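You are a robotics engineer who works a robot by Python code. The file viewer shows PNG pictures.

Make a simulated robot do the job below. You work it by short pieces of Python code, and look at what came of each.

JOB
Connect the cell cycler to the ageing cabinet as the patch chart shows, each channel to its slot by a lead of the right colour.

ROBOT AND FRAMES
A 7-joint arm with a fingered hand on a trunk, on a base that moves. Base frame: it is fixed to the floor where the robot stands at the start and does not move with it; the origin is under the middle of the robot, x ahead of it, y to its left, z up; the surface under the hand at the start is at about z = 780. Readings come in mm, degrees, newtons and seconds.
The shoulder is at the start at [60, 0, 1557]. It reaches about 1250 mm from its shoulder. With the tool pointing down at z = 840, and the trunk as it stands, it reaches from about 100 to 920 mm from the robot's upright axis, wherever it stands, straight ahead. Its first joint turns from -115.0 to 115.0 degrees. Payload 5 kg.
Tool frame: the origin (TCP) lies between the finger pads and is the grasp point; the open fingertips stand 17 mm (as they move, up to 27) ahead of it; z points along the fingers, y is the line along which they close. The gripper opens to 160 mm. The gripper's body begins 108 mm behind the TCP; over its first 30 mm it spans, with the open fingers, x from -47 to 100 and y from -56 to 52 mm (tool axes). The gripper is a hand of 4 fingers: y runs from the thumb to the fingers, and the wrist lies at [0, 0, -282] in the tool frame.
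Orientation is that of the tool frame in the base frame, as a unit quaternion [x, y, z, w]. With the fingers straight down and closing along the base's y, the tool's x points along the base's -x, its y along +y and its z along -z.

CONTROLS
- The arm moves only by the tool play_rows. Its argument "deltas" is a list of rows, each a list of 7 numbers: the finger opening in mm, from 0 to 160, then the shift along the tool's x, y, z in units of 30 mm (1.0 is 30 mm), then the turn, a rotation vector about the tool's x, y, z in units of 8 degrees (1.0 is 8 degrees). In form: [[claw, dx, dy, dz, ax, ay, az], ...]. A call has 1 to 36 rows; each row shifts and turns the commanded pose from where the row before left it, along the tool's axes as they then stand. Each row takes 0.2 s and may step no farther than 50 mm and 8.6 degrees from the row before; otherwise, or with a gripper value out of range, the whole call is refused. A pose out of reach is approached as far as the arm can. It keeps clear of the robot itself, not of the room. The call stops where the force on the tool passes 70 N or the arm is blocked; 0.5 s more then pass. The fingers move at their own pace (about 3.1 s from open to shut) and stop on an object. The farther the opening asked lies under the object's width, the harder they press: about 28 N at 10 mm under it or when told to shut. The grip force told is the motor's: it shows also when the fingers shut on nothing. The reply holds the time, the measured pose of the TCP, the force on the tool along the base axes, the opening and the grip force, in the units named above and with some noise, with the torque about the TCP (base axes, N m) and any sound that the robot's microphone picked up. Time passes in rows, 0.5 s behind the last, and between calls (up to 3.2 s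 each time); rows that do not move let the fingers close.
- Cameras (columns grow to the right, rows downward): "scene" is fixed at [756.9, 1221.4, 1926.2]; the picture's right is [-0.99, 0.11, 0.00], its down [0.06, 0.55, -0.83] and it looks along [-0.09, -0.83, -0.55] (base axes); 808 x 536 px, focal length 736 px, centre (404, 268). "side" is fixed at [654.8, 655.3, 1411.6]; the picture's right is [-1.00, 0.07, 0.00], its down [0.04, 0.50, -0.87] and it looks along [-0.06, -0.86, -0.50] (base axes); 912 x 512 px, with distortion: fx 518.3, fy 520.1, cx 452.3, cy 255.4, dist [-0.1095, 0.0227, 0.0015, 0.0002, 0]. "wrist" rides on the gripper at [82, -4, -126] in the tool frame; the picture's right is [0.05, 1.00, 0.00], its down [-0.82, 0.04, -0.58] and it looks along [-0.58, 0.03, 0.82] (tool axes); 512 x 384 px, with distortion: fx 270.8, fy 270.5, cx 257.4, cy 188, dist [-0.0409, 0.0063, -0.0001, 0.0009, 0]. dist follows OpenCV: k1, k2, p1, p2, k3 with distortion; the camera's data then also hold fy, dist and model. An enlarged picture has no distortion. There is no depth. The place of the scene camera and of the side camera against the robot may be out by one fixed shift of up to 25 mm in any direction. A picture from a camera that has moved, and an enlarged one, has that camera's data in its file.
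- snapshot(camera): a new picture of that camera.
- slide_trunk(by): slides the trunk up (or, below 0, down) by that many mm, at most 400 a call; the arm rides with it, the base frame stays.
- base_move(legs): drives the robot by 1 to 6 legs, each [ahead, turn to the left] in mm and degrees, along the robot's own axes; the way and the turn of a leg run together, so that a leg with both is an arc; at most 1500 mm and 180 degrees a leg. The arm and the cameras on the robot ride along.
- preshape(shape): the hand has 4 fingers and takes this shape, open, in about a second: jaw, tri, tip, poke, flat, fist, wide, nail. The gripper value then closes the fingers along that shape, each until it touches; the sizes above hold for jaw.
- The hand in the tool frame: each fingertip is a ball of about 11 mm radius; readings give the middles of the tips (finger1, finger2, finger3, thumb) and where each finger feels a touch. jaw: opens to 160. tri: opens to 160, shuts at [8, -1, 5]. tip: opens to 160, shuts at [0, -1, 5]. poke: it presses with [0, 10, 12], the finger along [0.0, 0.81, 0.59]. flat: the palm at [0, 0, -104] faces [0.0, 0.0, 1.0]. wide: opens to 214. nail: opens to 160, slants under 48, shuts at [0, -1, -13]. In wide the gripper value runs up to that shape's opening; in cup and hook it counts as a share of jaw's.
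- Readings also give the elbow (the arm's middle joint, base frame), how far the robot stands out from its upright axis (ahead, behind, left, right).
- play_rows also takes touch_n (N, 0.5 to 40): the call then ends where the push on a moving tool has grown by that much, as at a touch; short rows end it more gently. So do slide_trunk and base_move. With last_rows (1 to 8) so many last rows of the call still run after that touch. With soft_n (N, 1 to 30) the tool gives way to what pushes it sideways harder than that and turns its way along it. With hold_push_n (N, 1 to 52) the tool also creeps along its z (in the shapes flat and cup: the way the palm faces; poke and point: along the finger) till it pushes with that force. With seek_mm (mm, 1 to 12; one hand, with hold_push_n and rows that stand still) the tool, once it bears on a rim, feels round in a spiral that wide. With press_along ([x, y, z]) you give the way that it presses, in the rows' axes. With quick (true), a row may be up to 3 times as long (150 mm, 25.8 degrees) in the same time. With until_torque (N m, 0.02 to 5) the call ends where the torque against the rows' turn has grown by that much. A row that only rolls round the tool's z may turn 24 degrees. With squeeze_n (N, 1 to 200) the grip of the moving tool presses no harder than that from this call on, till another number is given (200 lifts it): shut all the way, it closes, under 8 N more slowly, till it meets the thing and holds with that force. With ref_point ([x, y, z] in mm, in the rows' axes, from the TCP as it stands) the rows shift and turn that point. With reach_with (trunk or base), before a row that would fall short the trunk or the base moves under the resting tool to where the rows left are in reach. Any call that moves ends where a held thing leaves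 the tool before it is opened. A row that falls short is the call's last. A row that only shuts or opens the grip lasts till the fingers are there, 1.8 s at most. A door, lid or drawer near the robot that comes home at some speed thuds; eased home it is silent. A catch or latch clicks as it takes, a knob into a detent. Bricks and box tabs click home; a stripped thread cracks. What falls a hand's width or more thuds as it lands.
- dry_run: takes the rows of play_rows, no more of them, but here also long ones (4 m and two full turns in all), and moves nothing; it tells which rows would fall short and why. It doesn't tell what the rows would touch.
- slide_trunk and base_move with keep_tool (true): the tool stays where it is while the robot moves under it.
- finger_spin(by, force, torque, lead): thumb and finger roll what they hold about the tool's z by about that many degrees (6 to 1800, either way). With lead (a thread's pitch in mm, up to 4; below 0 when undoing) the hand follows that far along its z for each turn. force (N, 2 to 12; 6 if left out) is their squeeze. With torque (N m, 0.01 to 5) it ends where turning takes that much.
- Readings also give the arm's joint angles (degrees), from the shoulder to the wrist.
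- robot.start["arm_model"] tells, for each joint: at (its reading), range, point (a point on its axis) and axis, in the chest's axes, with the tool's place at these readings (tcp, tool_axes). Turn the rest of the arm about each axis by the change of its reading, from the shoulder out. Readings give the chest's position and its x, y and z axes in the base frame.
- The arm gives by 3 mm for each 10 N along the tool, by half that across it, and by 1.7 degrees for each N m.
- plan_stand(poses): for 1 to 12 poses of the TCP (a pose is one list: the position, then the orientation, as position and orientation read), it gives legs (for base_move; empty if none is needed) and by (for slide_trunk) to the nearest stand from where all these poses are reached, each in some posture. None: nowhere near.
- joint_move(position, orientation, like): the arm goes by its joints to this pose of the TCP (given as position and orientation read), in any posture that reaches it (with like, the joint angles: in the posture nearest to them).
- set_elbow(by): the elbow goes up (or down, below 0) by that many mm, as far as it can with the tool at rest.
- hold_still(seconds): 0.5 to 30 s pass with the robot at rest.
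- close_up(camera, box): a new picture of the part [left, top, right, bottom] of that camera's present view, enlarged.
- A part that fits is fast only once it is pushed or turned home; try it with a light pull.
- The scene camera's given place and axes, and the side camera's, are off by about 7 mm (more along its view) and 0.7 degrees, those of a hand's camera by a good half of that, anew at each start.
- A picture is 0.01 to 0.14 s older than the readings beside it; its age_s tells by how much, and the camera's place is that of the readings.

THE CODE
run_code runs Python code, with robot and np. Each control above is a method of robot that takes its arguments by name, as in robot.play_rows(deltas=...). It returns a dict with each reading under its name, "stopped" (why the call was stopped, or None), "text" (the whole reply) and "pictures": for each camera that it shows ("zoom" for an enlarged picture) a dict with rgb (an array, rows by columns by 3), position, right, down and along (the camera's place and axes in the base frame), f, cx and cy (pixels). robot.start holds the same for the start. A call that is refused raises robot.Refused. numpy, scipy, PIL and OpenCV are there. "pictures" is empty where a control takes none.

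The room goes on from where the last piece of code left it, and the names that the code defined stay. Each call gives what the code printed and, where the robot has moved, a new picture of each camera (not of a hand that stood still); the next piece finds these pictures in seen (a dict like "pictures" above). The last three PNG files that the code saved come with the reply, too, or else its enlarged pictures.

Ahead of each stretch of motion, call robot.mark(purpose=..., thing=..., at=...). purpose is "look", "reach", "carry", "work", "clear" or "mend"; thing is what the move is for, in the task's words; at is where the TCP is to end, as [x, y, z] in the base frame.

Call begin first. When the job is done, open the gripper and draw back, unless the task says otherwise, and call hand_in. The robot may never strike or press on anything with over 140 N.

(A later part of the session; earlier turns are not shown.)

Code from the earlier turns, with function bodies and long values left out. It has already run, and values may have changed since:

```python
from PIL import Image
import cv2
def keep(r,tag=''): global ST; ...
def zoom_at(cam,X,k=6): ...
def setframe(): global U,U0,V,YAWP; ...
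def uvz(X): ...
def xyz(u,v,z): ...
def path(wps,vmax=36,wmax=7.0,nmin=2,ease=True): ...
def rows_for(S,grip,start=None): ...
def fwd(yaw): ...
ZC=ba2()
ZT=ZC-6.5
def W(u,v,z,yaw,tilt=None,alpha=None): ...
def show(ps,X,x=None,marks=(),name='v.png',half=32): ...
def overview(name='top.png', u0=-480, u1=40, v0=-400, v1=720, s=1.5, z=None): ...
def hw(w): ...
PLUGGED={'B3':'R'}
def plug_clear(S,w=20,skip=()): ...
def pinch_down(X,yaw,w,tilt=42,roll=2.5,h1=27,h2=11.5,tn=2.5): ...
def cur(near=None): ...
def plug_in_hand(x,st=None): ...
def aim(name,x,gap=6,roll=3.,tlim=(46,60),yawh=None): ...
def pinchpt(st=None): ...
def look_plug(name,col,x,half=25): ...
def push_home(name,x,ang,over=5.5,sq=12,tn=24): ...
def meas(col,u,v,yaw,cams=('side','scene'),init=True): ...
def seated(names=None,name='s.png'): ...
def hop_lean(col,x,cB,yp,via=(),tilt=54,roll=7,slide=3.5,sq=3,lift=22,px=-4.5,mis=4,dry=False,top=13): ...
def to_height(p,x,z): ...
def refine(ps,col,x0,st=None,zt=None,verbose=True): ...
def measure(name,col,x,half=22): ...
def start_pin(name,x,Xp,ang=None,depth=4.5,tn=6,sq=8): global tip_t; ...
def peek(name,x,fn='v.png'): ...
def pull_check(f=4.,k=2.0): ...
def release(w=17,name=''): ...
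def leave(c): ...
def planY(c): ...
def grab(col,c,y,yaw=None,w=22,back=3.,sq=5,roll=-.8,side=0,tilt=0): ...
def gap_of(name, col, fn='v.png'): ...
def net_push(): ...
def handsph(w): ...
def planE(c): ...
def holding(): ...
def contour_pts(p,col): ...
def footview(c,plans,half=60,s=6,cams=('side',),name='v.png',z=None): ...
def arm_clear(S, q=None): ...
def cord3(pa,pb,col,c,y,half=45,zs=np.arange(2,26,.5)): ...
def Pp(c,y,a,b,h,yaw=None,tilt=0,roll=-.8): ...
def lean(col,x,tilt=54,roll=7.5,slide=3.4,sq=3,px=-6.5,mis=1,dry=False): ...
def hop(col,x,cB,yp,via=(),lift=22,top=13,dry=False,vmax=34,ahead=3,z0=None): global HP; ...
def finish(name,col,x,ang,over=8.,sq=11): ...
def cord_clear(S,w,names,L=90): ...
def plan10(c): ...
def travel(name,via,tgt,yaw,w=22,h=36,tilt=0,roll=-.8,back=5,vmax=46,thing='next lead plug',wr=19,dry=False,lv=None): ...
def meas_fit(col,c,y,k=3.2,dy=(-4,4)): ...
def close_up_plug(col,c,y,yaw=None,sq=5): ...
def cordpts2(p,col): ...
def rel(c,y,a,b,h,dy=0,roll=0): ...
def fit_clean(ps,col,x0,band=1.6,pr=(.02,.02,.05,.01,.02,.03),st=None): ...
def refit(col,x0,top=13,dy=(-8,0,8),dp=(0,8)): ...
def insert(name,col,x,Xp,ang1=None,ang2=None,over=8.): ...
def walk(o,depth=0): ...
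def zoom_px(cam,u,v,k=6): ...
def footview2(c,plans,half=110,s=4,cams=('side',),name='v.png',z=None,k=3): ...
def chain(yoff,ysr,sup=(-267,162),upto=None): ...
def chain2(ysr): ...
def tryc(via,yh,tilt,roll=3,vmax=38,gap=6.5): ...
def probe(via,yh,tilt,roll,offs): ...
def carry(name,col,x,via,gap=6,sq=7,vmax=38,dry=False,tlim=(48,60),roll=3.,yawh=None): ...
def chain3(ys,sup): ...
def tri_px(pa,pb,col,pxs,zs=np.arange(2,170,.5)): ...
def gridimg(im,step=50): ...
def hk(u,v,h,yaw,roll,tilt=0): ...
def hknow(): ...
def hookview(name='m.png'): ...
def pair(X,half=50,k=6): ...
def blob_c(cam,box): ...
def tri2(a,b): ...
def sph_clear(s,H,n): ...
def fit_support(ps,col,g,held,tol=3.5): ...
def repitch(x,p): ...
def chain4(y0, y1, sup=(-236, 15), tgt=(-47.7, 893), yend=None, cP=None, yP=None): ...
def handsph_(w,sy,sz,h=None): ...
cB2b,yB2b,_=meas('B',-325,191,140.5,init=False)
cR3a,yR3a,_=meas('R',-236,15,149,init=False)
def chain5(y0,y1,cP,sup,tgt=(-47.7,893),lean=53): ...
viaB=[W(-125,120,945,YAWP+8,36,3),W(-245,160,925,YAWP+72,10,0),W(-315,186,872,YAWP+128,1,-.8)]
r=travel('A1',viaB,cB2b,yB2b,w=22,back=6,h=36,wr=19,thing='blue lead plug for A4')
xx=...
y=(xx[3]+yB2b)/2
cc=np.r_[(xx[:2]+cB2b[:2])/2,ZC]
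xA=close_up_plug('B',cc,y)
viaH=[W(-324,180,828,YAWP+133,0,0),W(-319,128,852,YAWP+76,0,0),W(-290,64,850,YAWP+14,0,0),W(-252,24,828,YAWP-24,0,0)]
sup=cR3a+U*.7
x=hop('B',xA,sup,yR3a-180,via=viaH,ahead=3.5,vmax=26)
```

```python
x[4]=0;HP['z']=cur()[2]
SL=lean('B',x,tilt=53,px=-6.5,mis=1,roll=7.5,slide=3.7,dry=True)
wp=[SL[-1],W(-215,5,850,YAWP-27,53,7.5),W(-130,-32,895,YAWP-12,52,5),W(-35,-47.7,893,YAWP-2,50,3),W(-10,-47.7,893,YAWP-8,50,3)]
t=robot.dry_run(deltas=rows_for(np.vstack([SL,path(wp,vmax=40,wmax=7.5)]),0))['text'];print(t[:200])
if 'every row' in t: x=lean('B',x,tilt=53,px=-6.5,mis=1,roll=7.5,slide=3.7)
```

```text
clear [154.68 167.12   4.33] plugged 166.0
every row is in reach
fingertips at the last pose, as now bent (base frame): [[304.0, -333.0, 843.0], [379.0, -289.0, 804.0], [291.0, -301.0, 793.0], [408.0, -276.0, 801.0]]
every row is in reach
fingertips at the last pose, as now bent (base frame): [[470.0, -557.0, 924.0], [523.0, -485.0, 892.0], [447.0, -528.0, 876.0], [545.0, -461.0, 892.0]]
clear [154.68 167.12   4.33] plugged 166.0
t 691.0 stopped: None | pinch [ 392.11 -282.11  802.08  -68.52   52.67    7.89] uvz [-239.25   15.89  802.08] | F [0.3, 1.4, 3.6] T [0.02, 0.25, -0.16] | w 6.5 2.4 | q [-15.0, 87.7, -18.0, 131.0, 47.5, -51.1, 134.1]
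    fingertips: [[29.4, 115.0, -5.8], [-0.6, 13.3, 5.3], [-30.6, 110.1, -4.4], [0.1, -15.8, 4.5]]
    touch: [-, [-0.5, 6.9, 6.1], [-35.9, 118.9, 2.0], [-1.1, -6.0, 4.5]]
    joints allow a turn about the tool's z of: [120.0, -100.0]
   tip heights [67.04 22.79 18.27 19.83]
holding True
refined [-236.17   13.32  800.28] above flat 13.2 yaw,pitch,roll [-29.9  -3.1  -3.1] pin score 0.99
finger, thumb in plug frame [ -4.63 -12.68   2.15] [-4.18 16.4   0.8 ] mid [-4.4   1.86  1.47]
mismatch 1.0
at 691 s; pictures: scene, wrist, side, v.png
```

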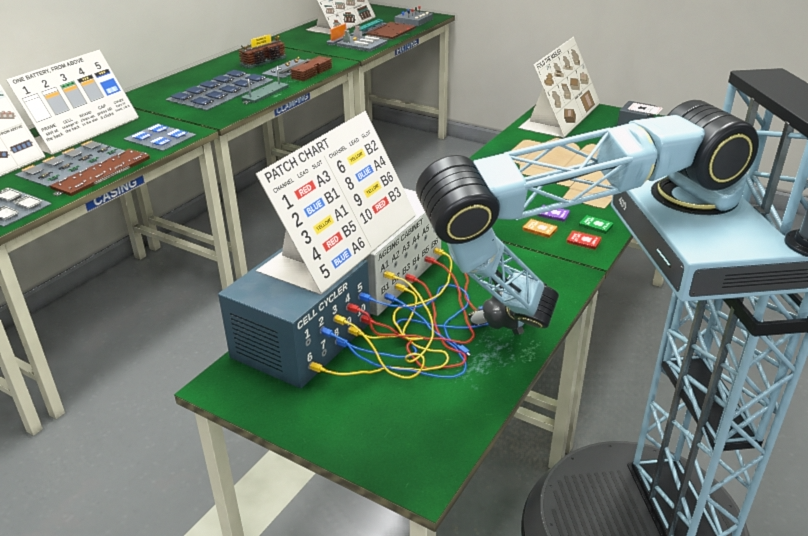

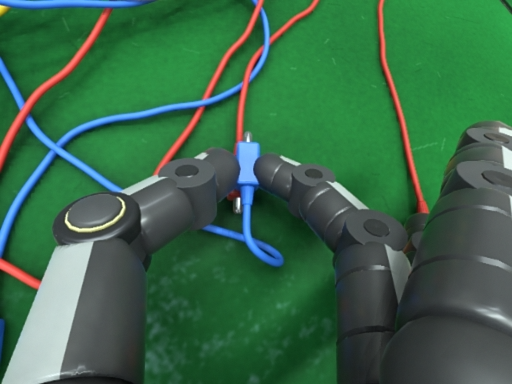

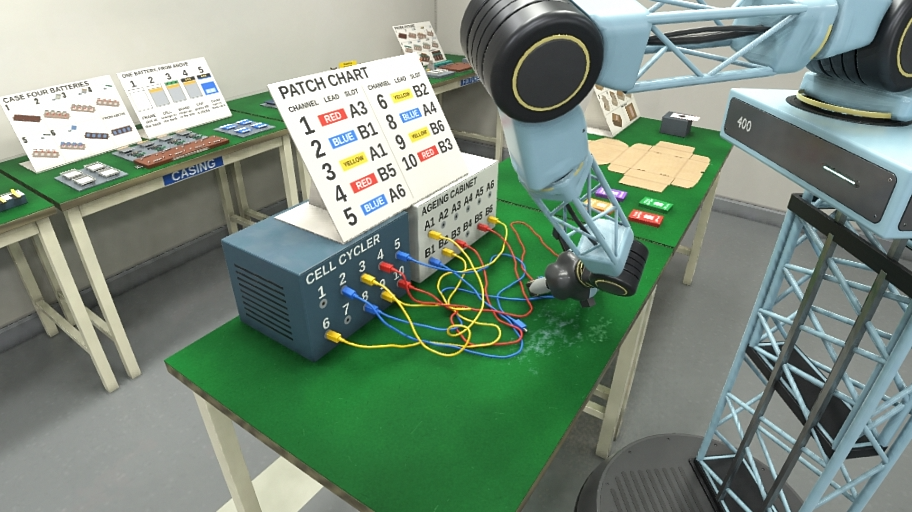

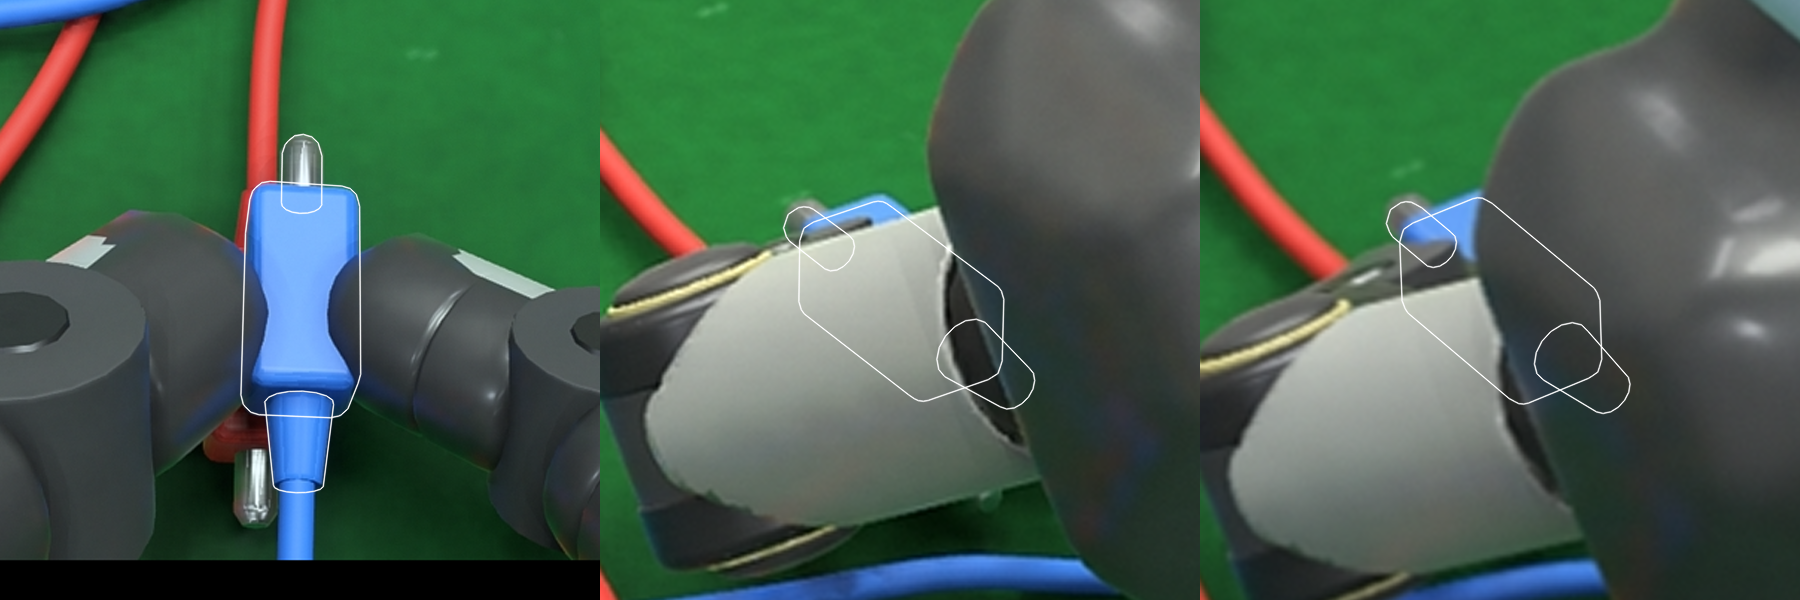

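```python
x[4]=0
viaA=[W(-215,8,850,YAWP-27,53,7.5),W(-130,-30,895,YAWP-12,53,5)]
x,Xp=carry('A4','B',x,viaA,gap=6.5,roll=3,vmax=32)
```

```text
aim: tilt 52.5 hand yaw -2.6 plug yaw -1.6 pitch -0.1 pinch [-33.  -46.4 892.3]
11 [17.09 67.63 17.71] plugged 53.0
t 693.8 stopped: None | pinch [ 519.19 -458.07  893.67  -39.85   52.97    2.73] uvz [-31.18 -45.92 893.67] | F [-0.3, 0.9, 0.1] T [-0.02, -0.02, -0.04] | w 4.5 7.4 | q [3.0, 82.2, -41.2, 126.3, -4.3, -68.9, 138.1]
    fingertips: [[29.7, 94.7, 5.1], [-0.6, 13.3, 5.3], [-30.0, 95.6, 3.6], [-0.1, -14.3, 4.0]]
    touch: [-, [-0.5, 7.4, 5.9], -, [0.1, -5.6, 4.8]]
    joints allow a turn about the tool's z of: [160.0, -70.0]
holding True F uvz [-0.79  0.53  0.1 ]
pin centre - hole [-7.33 -0.22  0.4 ] yaw,pitch [ 0.2 -0.8] dt 0.6 each [0.6 0.4] [28. 40.] [28, 42] view off [0.5 1.2 0.2]
finger, thumb in plug frame [ -4.7  -11.13   2.95] [-4.26 16.49  2.  ] mid [-4.48  2.68  2.48]
at 697 s; pictures: scene, wrist, side, v.png
```

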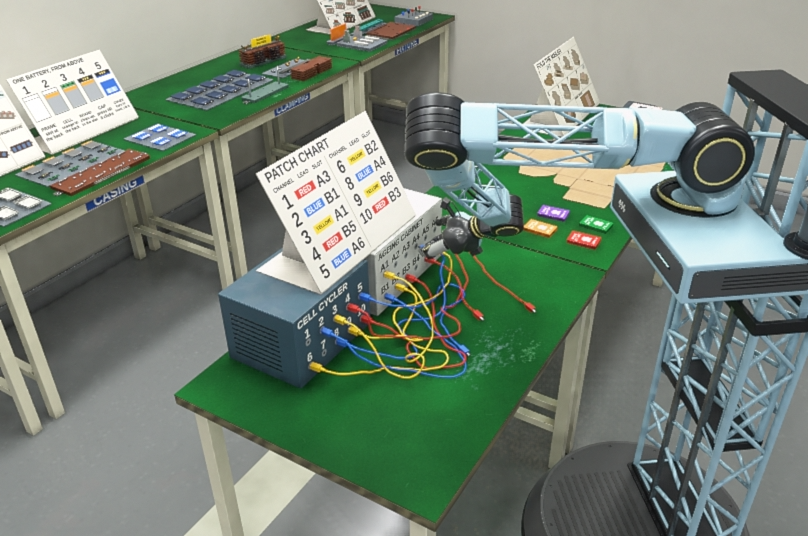

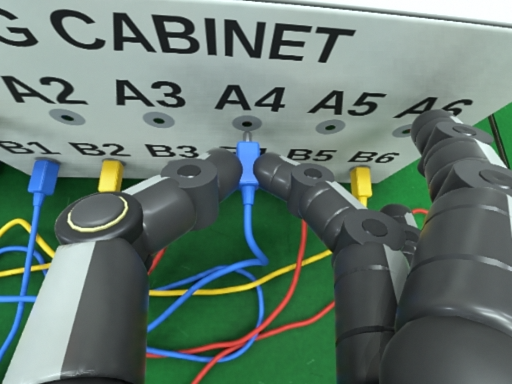

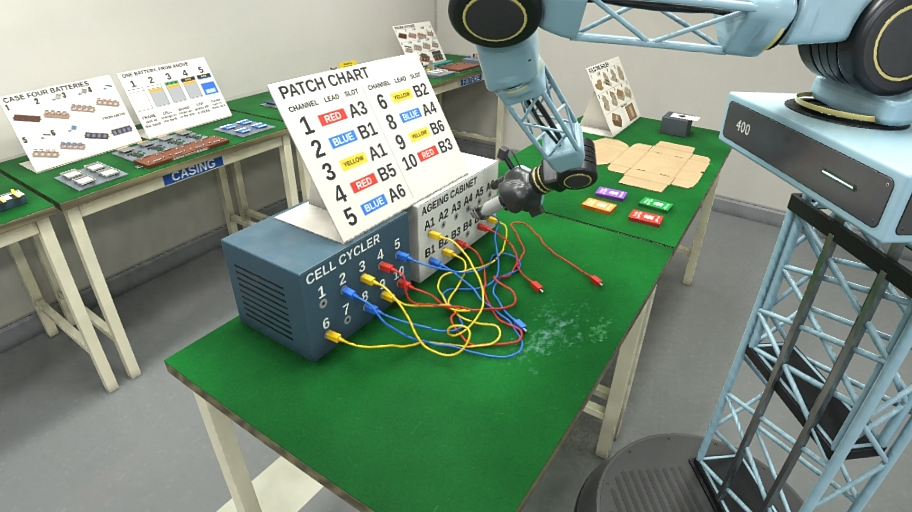

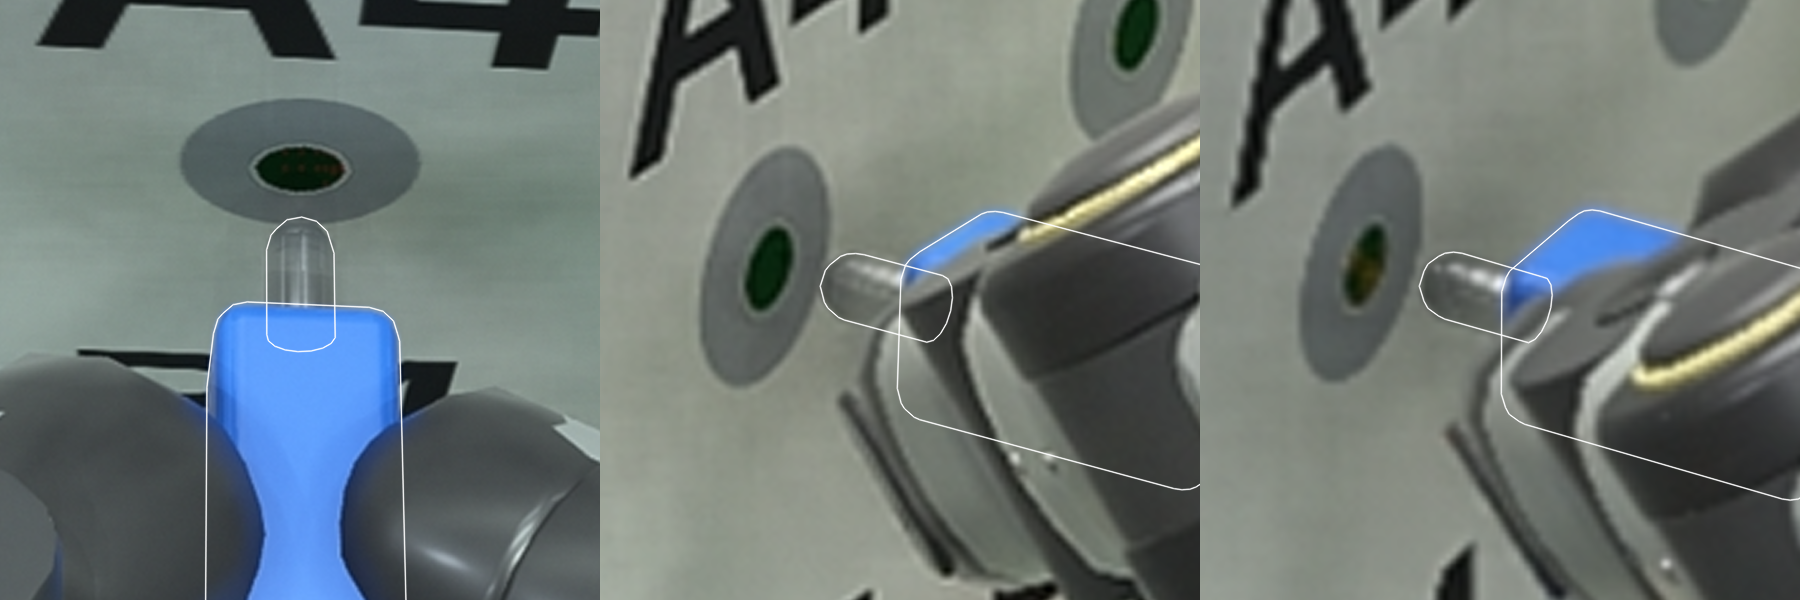

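```python
print(uvz(np.array(ST['elbow'])))
x,ok=insert('A4','B',x,Xp,[YAWP-4.5,53.5,3.],[YAWP-6.5,53.5,3.]);print(ok,PLUGGED)
```

```text
[-246.02  298.91 1392.6 ]
t 697.8 stopped: None | pinch [ 526.08 -461.52  893.99  -42.13   53.21    3.05] uvz [-23.62 -44.44 893.99] | F [-2.2, 2.1, -0.2] T [0.0, 0.01, 0.01] | w 5.1 7.9 | q [1.9, 82.1, -40.8, 125.4, -1.9, -65.6, 138.7]
    fingertips: [[29.7, 94.7, 5.1], [-0.6, 13.3, 5.3], [-30.0, 95.6, 3.6], [-0.1, -14.3, 4.0]]
    touch: [-, [-0.7, 8.1, 6.3], -, [0.4, -5.4, 4.1]]
    joints allow a turn about the tool's z of: [160.0, -80.0]
F uvz [-3.02  0.32 -0.2 ] tip-hole (rigid) [2.74 0.21 0.79] spare u -2.3
side [ 0.   -0.86 -0.11] go 13.9
t 699.1 stopped: None | pinch [ 532.58 -465.94  893.42  -44.2    53.57    3.25] uvz [-15.77 -43.98 893.42] | F [-10.2, 9.1, -0.1] T [0.03, 0.04, -0.09] | w 5.8 11.0 | q [1.8, 81.5, -40.3, 124.3, -0.1, -62.8, 138.5]
    fingertips: [[30.1, 93.5, 4.5], [-0.6, 13.3, 5.3], [-30.0, 95.6, 3.6], [0.6, -14.2, 3.5]]
    touch: [[35.8, 92.9, 11.5], [-1.0, 8.7, 5.4], -, [1.7, -7.1, 6.9]]
    joints allow a turn about the tool's z of: [170.0, -80.0]
    heard: snap
F uvz [-13.63   0.98  -0.1 ]
net 13.0
t 699.8 stopped: None | pinch [ 531.4  -464.95  893.14  -44.27   53.89    2.96] uvz [-17.32 -43.91 893.14] | F [1.5, -1.5, -0.4] T [0.0, -0.02, -0.01] | w 5.7 11.4 | q [1.9, 81.6, -40.0, 124.6, 0.4, -63.6, 138.4]
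    fingertips: [[28.8, 94.2, 4.6], [-0.6, 13.3, 5.3], [-30.0, 95.6, 3.6], [0.6, -14.2, 3.5]]
    touch: [-, [0.3, 8.2, 4.9], -, [-0.4, -4.9, 3.6]]
    joints allow a turn about the tool's z of: [160.0, -80.0]
pull 9.9 F uvz [ 2.1  -0.27 -0.4 ] hand moved [-1.5  0.1 -0.3] k 1.59
True {'B3': 'R', '10': 'R', 'B2': 'Y', '6': 'Y', 'B6': 'Y', '9': 'Y', '8': 'B', 'B1': 'B', 'B5': 'R', '4': 'R', '2': 'B', '5': 'B', '3': 'Y', 'A1': 'Y', 'A4': 'B'}
at 700 s; pictures: scene, wrist, side, m.png, v.png
```

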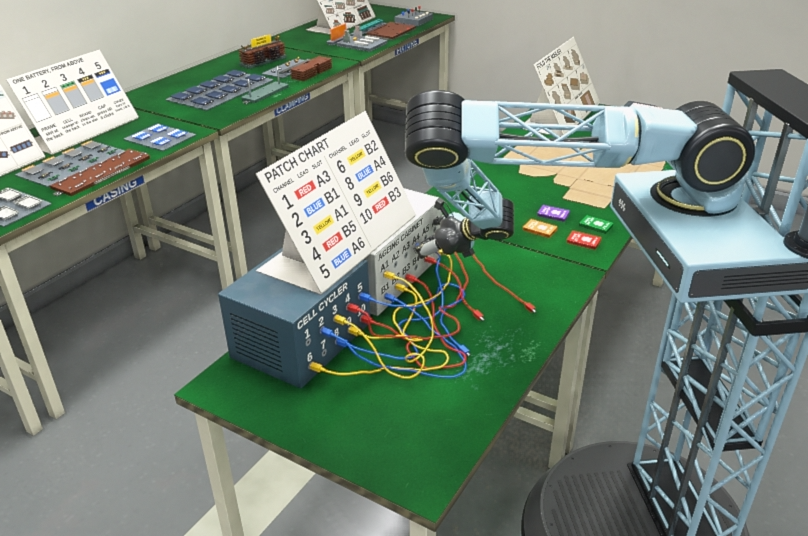

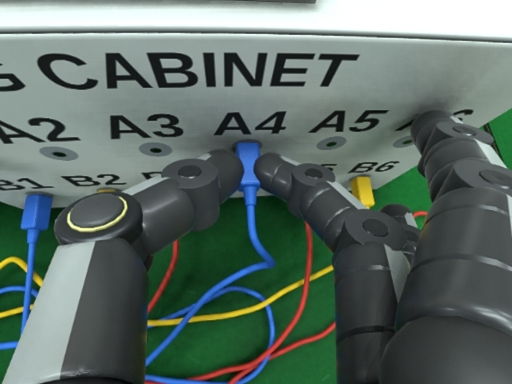

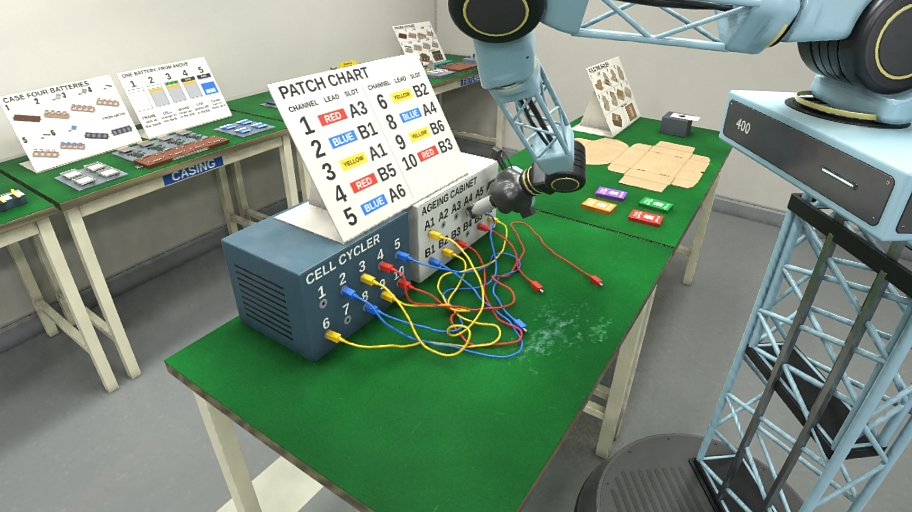

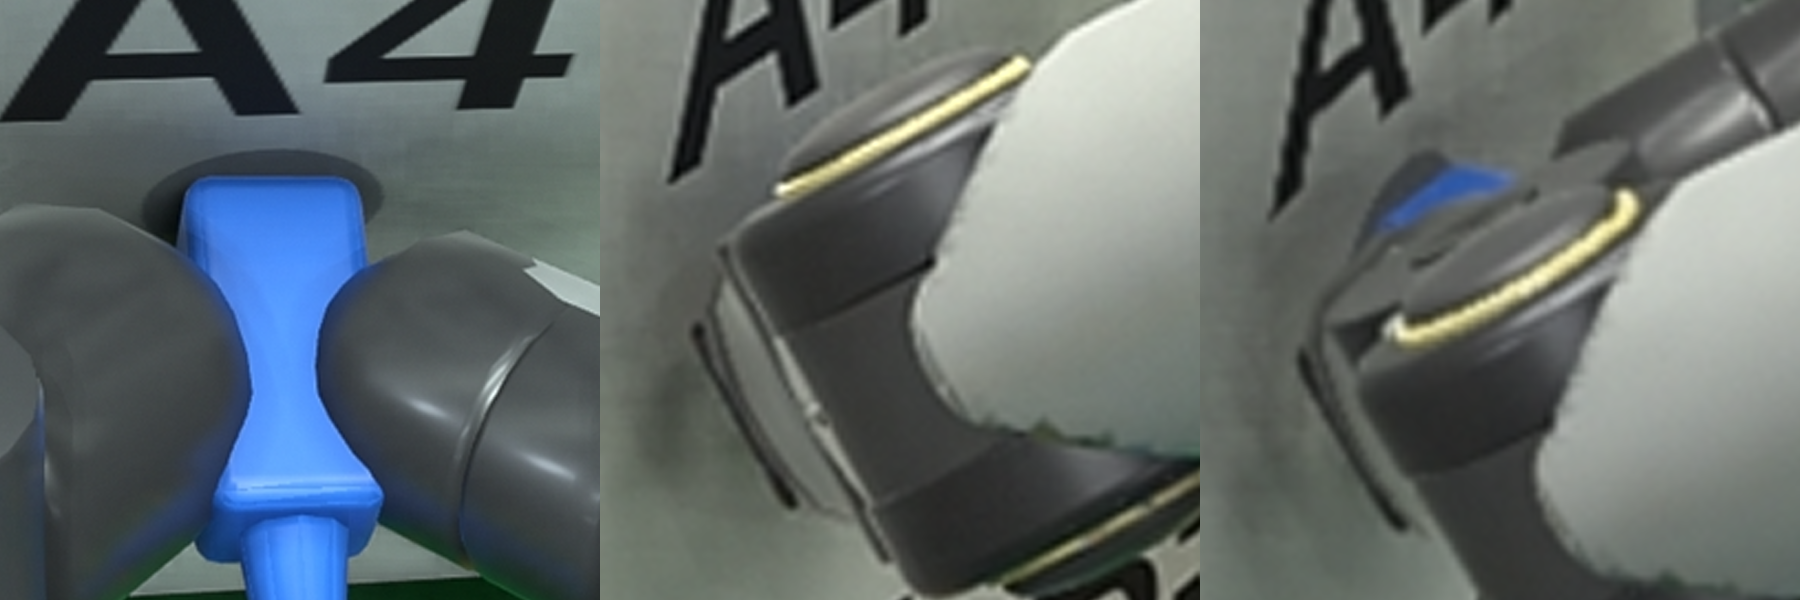

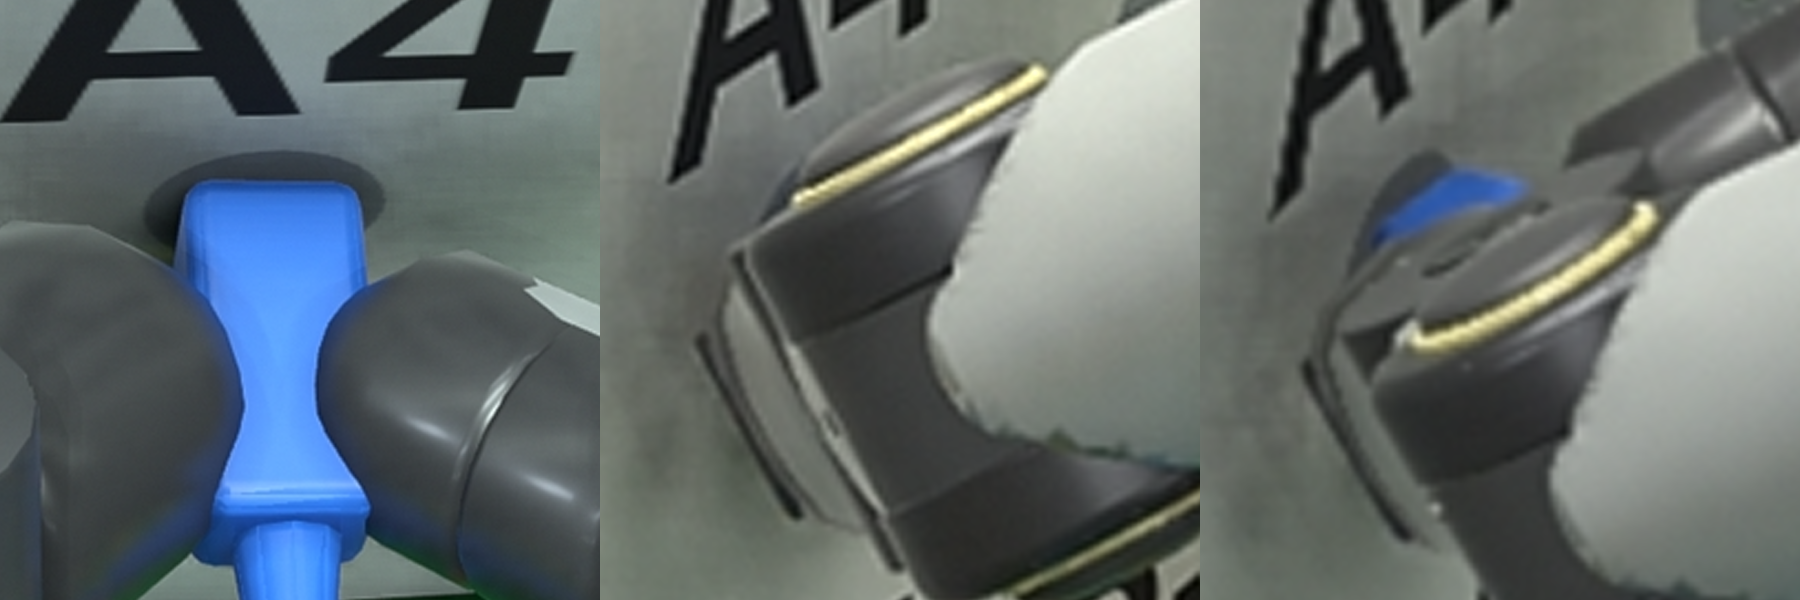

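```python
overview()
cR3a,yR3a,_=meas('R',-230,14,149,init=True)
cR3b,yR3b,_=meas('R',-326,-78,149,init=False)
X=xyz(-150,-20,ZT+10)
ps=[zoom_at('side',X,5),zoom_at('scene',X,5)]
show(ps,X,None,half=110,name='t.png')
im=np.array(Image.open('t.png'))[:,:1200];Image.fromarray(cv2.resize(im,None,fx=1.5,fy=1.5,interpolation=cv2.INTER_CUBIC)).save('t.png')
X=xyz(-250,150,ZT+6)
ps=[zoom_at('side',X,6),zoom_at('scene',X,6)]
show(ps,X,None,half=62,name='u.png')
im=np.array(Image.open('u.png'))[:,:1200];Image.fromarray(cv2.resize(im,None,fx=1.5,fy=1.5,interpolation=cv2.INTER_CUBIC)).save('u.png')
```

```text
plug [ 405.83 -288.75  787.08] 112.4 res 0.12 uvz [-224.32   19.    787.08]
   rel yaw 150.0
plug [ 265.25 -303.66  787.08] 112.2 res 0.09 uvz [-326.57  -78.62  787.08]
   rel yaw 149.9
at 700 s; pictures: top.png, t.png, u.png
```

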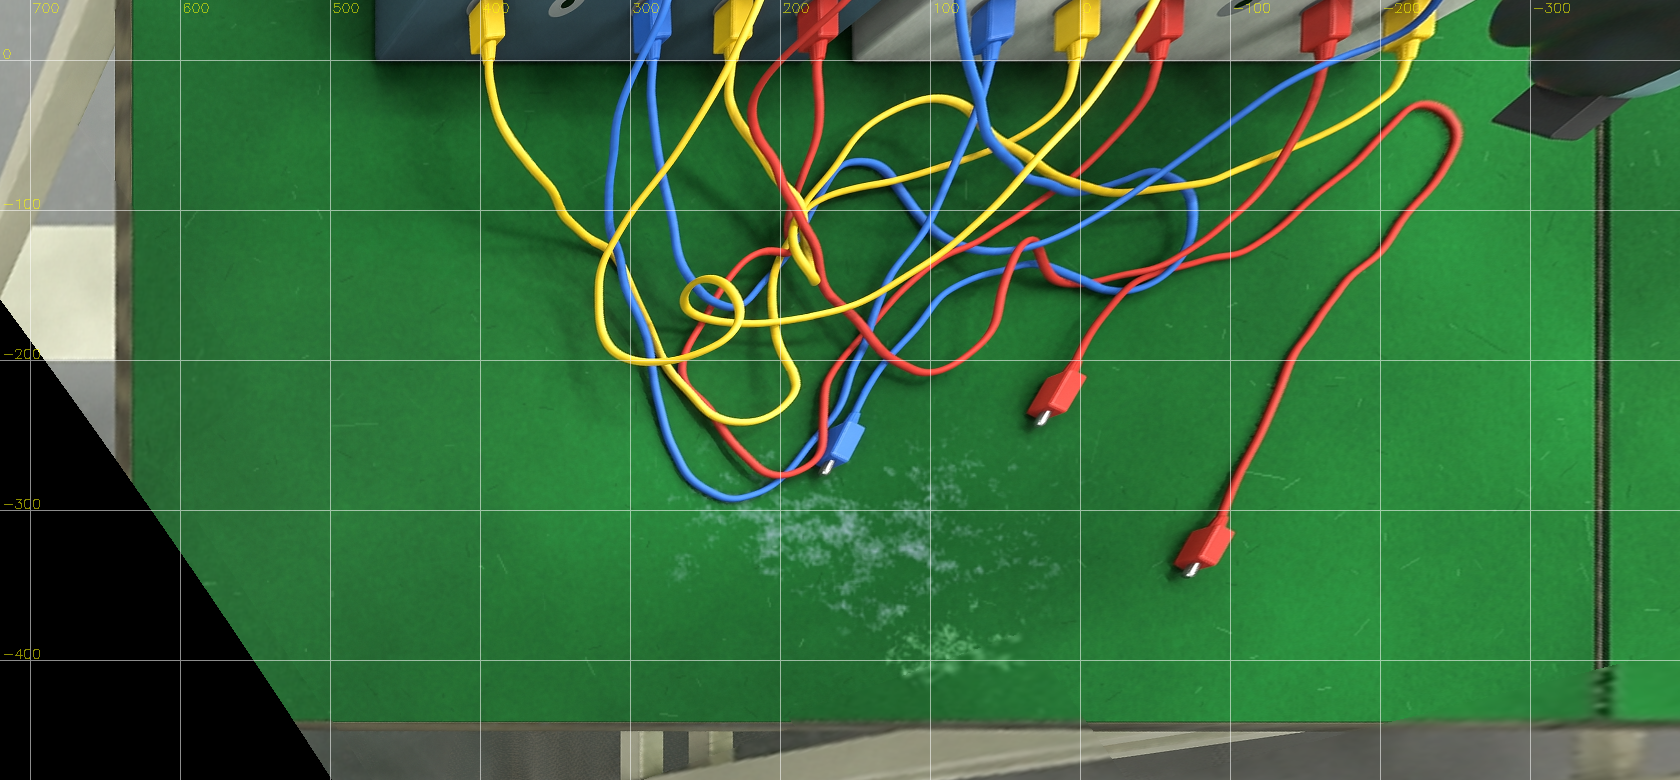

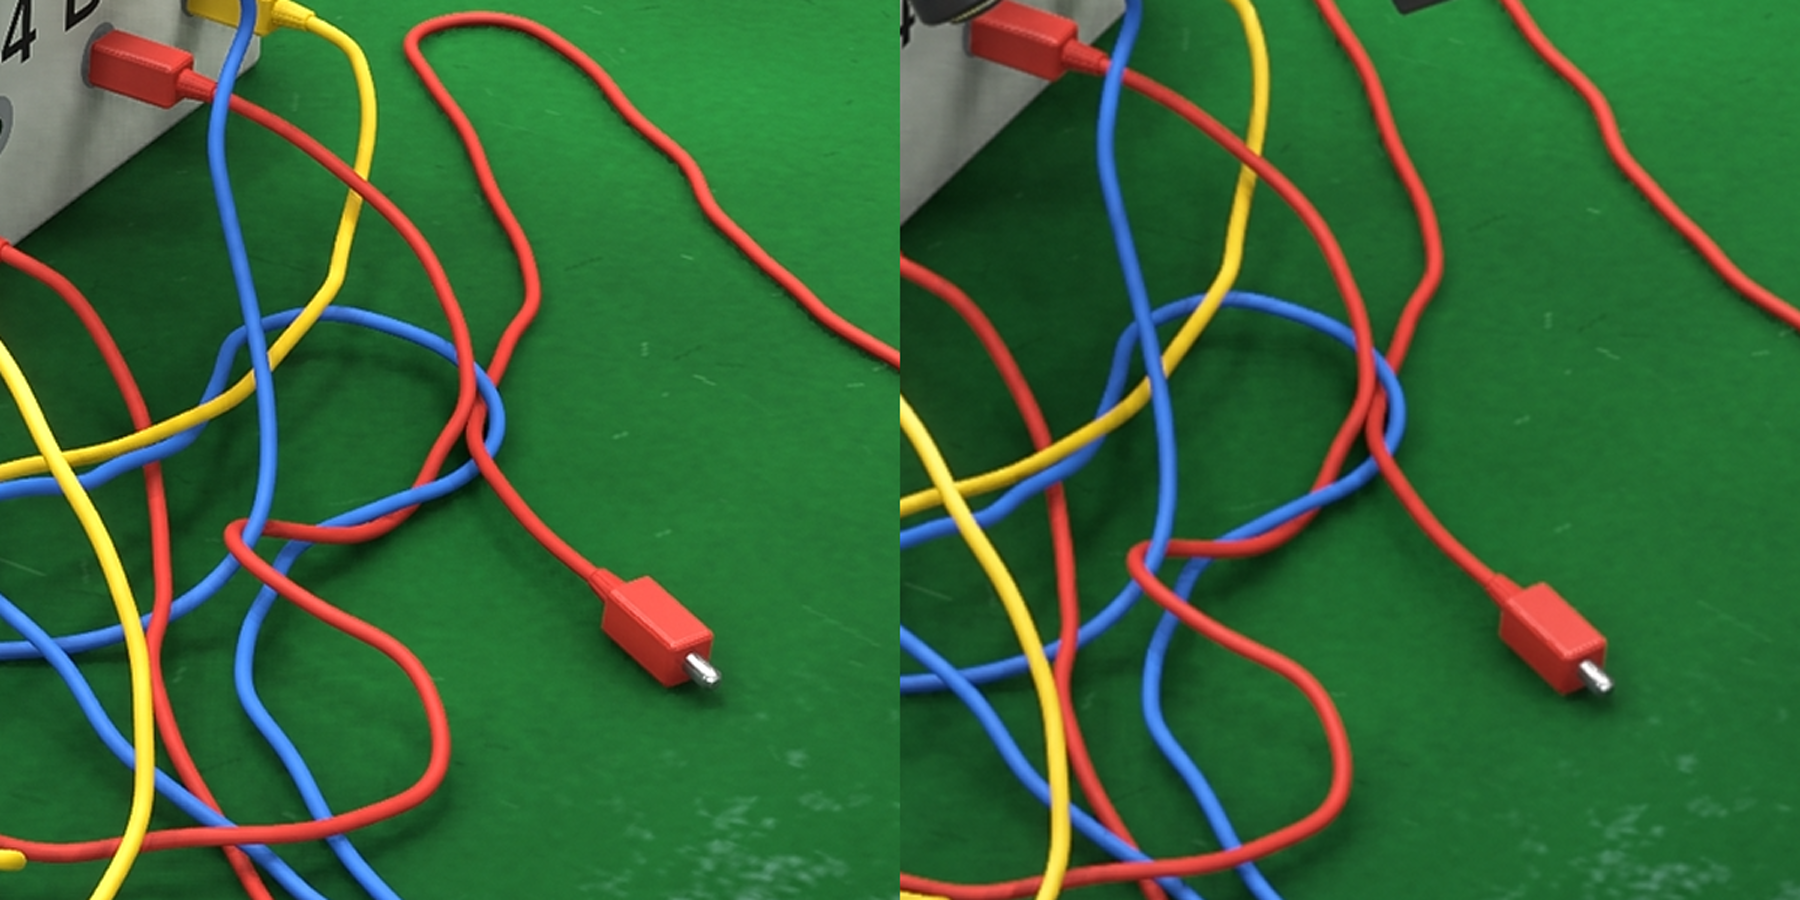

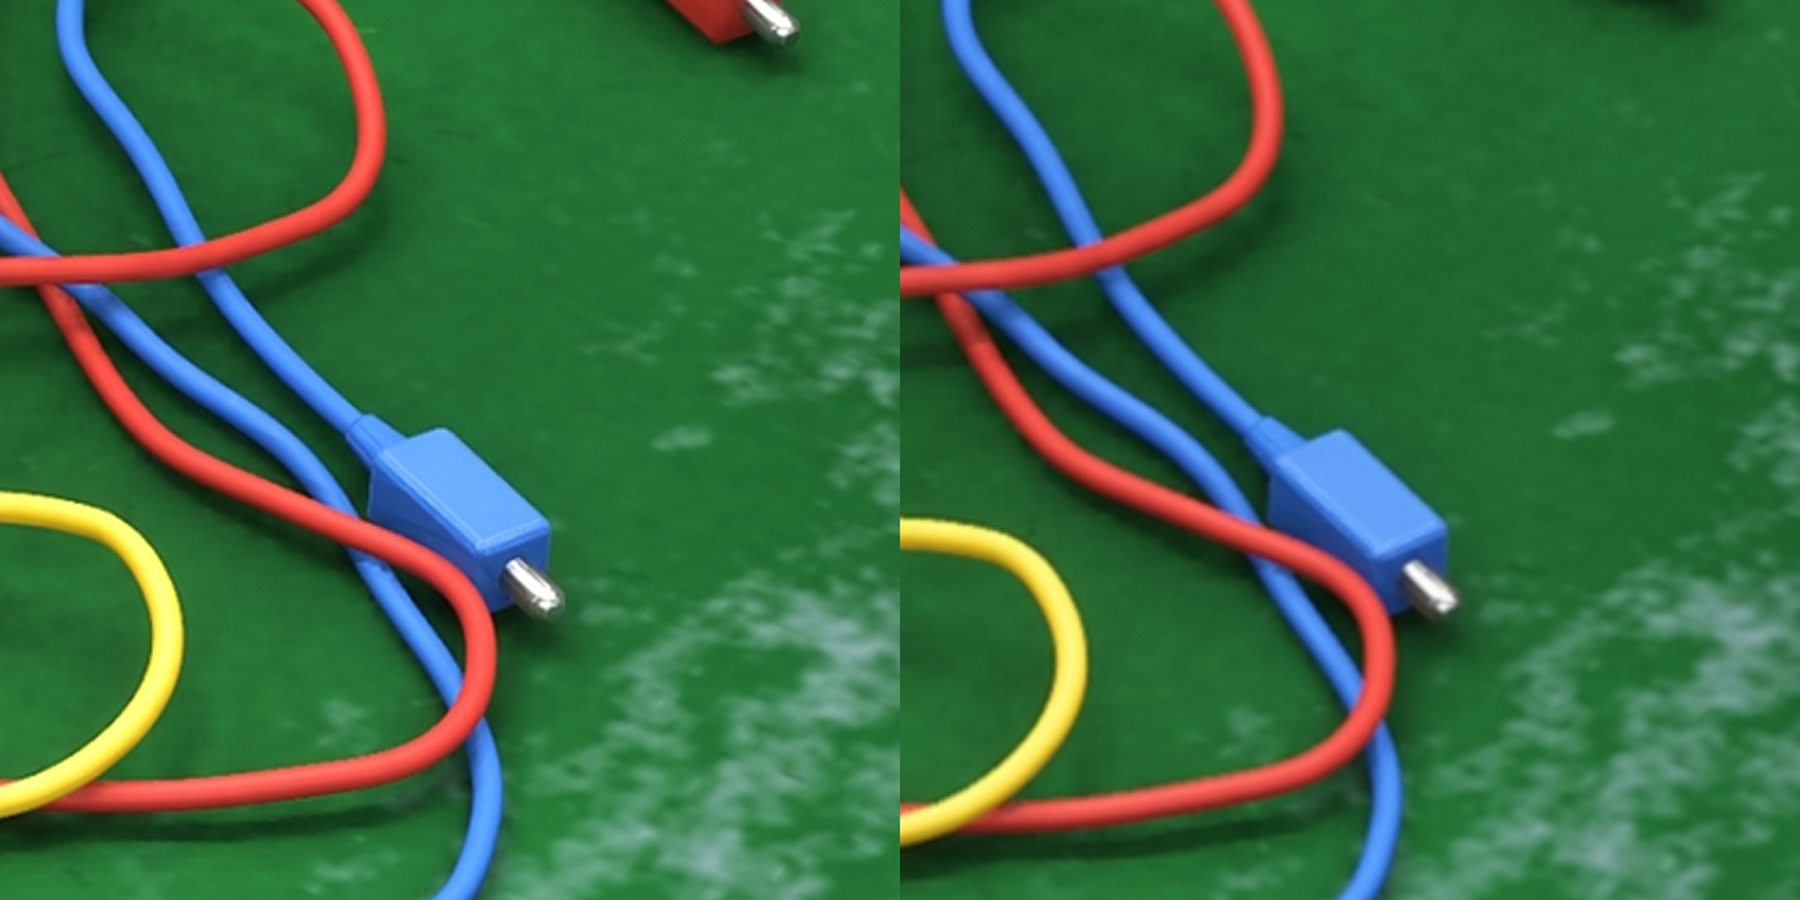

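```python
viaR=[W(-125,-52,945,YAWP+8,38,3),W(-245,-72,925,YAWP+76,10,0),W(-316,-82,872,YAWP+137,1,-.8)]
S=travel('A4',viaR,cR3b,yR3b,w=22,back=6,h=36,wr=19,dry=True)
ys=yR3a-180
wp=[Pp(cR3b,yR3b,-6,0,13),W(-322,-80,828,YAWP+142,0,0),W(-305,-55,848,YAWP+80,0,0),W(-268,-10,846,YAWP+15,0,0),W(-238,20,828,YAWP-24,0,0),Pp(cR3a,ys,-3,0,26),Pp(cR3a,ys,-3,0,23,tilt=53,roll=7.5),W(-215,-15,855,YAWP-28,53,7),W(-140,-30,903,YAWP-10,53,6),W(-52,4.4,898,YAWP-3,52,5),W(-34,4.4,893,YAWP-3,52,4),W(-10,4.4,893,YAWP-7,52,4)]
S2=np.vstack([S[1::3],S[-1],wp[0],path(wp[:6],vmax=140,wmax=22,ease=False),path(wp[5:7],vmax=140,wmax=14,ease=False),path(wp[6:],vmax=60,wmax=14,ease=False)])
print(len(S2),robot.dry_run(deltas=rows_for(S2,0))['text'][:400])
print(plug_clear([W(-19,4.4,893,YAWP-6,52,r) for r in (3,5,7,9)]))
```

```text
25 [ 8.9  57.08 23.39] plugged [ 33.  59.  83. 100. 114. 125. 135. 131. 121. 111. 102.  95.  93.  95. 103. 115. 117. 123. 133. 145. 160. 178. 183. 186.]
every row is in reach
fingertips at the last pose, as now bent (base frame): [[341.0, -246.0, 816.0], [278.0, -304.0, 816.0], [365.0, -301.0, 817.0], [254.0, -314.0, 820.0]]
28 every row is in reach
fingertips at the last pose, as now bent (base frame): [[513.0, -510.0, 924.0], [556.0, -441.0, 894.0], [483.0, -486.0, 877.0], [573.0, -421.0, 894.0]]
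[ 9. 10. 12. 13.]
at 700 s; pictures: scene, wrist, side
```

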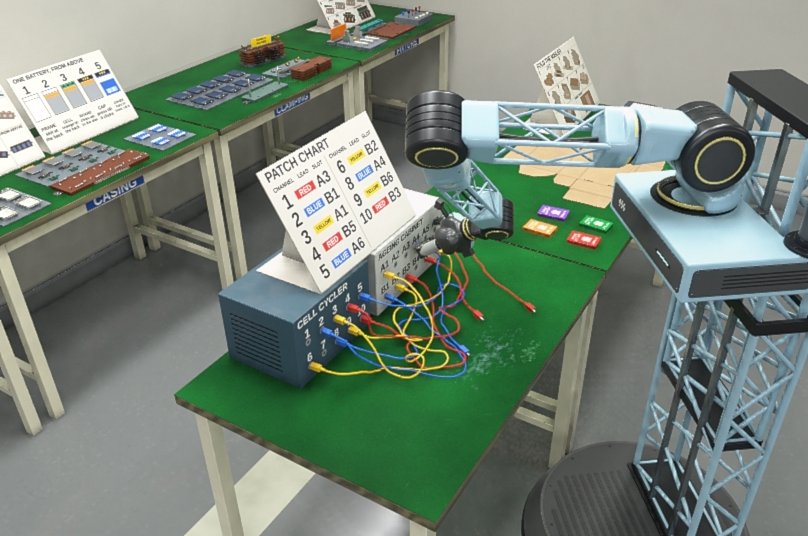

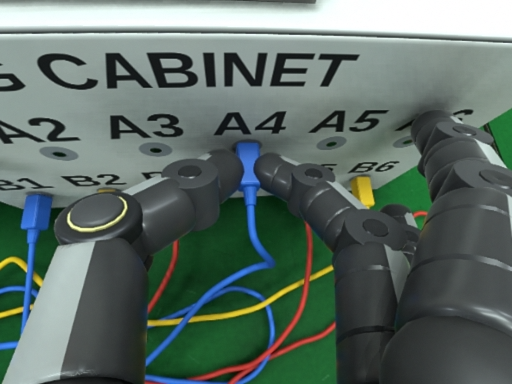

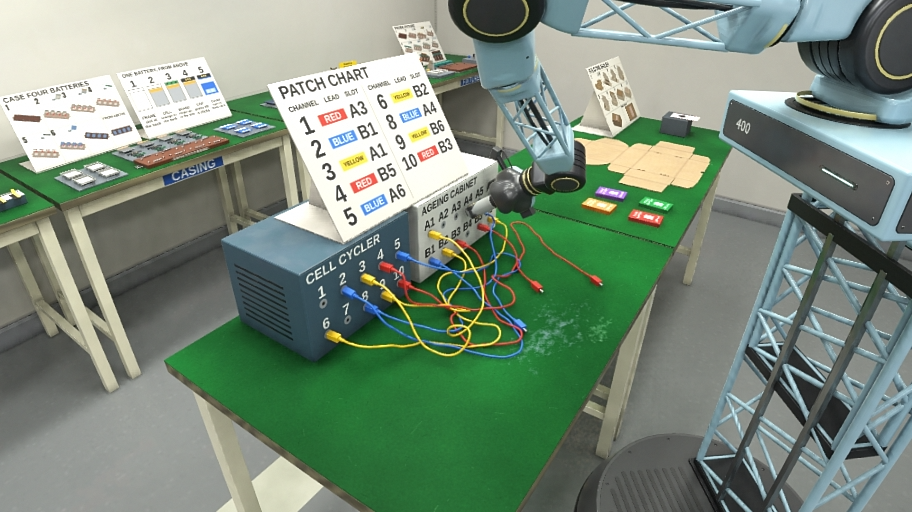

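```python
r=travel('A4',viaR,cR3b,yR3b,w=22,back=6,h=36,wr=19,thing='red lead plug for A3')
if r is not None:
    xx,p=meas_fit('R',cR3b,yR3b);print(uvz(xx[:3]),xx[3]-YAWP);show([p,zoom_at('side',cR3b),zoom_at('scene',cR3b)],xx[:3],xx,half=50)
    seated(['A4','8'])
```

```text
25 [ 8.9  57.08 23.39] plugged [ 33.  59.  83. 100. 114. 125. 135. 131. 121. 111. 102.  95.  93.  95. 103. 115. 117. 123. 133. 145. 160. 178. 183. 186.]
t 701.7 stopped: None | pinch [ 529.7  -465.45  894.34  -44.27   53.89    2.96] uvz [-18.36 -45.35 894.34] | F [-0.5, -0.4, 0.7] T [-0.02, 0.01, -0.05] | w 19.0 0.1 | q [2.0, 81.6, -39.9, 124.6, 0.4, -63.7, 138.3]
    fingertips: [[30.9, 124.1, -13.9], [0.2, 19.9, 7.3], [-30.2, 122.4, -12.7], [-0.5, -21.9, 3.5]]
    joints allow a turn about the tool's z of: [170.0, -80.0]
t 707.1 stopped: None | pinch [ 268.51 -308.03  815.7   112.18    0.12   -1.05] uvz [-321.33  -80.09  815.7 ] | F [-0.2, -0.3, 0.5] T [0.0, 0.02, 0.0] | w 21.1 0.1 | q [-10.8, 104.0, -57.6, 133.9, -57.5, -77.4, 27.3]
    fingertips: [[30.2, 122.1, -12.2], [0.6, 21.0, 7.5], [-30.2, 122.4, -12.7], [-0.7, -23.1, 3.3]]
    joints allow a turn about the tool's z of: [330.0, -20.0]
refined [-326.09  -79.08  787.08] above flat 0.0 yaw,pitch,roll [149.9   1.5  -0.9] pin score 1.0
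[-326.09  -79.08  787.08] 149.8652306493673
fit6 [-13.15 -47.81 890.49] above flat 103.4 yaw,pitch,roll [-3.19 -1.48  6.33] [271, 158] 0.052
    A4 centre - hole [-13.2  -0.1   0.1]
fit6 [-13.73 323.52 822.79] above flat 35.7 yaw,pitch,roll [3.05 0.6  2.49] [308, 234] 0.126
    8 centre - hole [-13.7  -0.5   0.3]
at 707 s; pictures: scene, wrist, side, v.png, s.png
```

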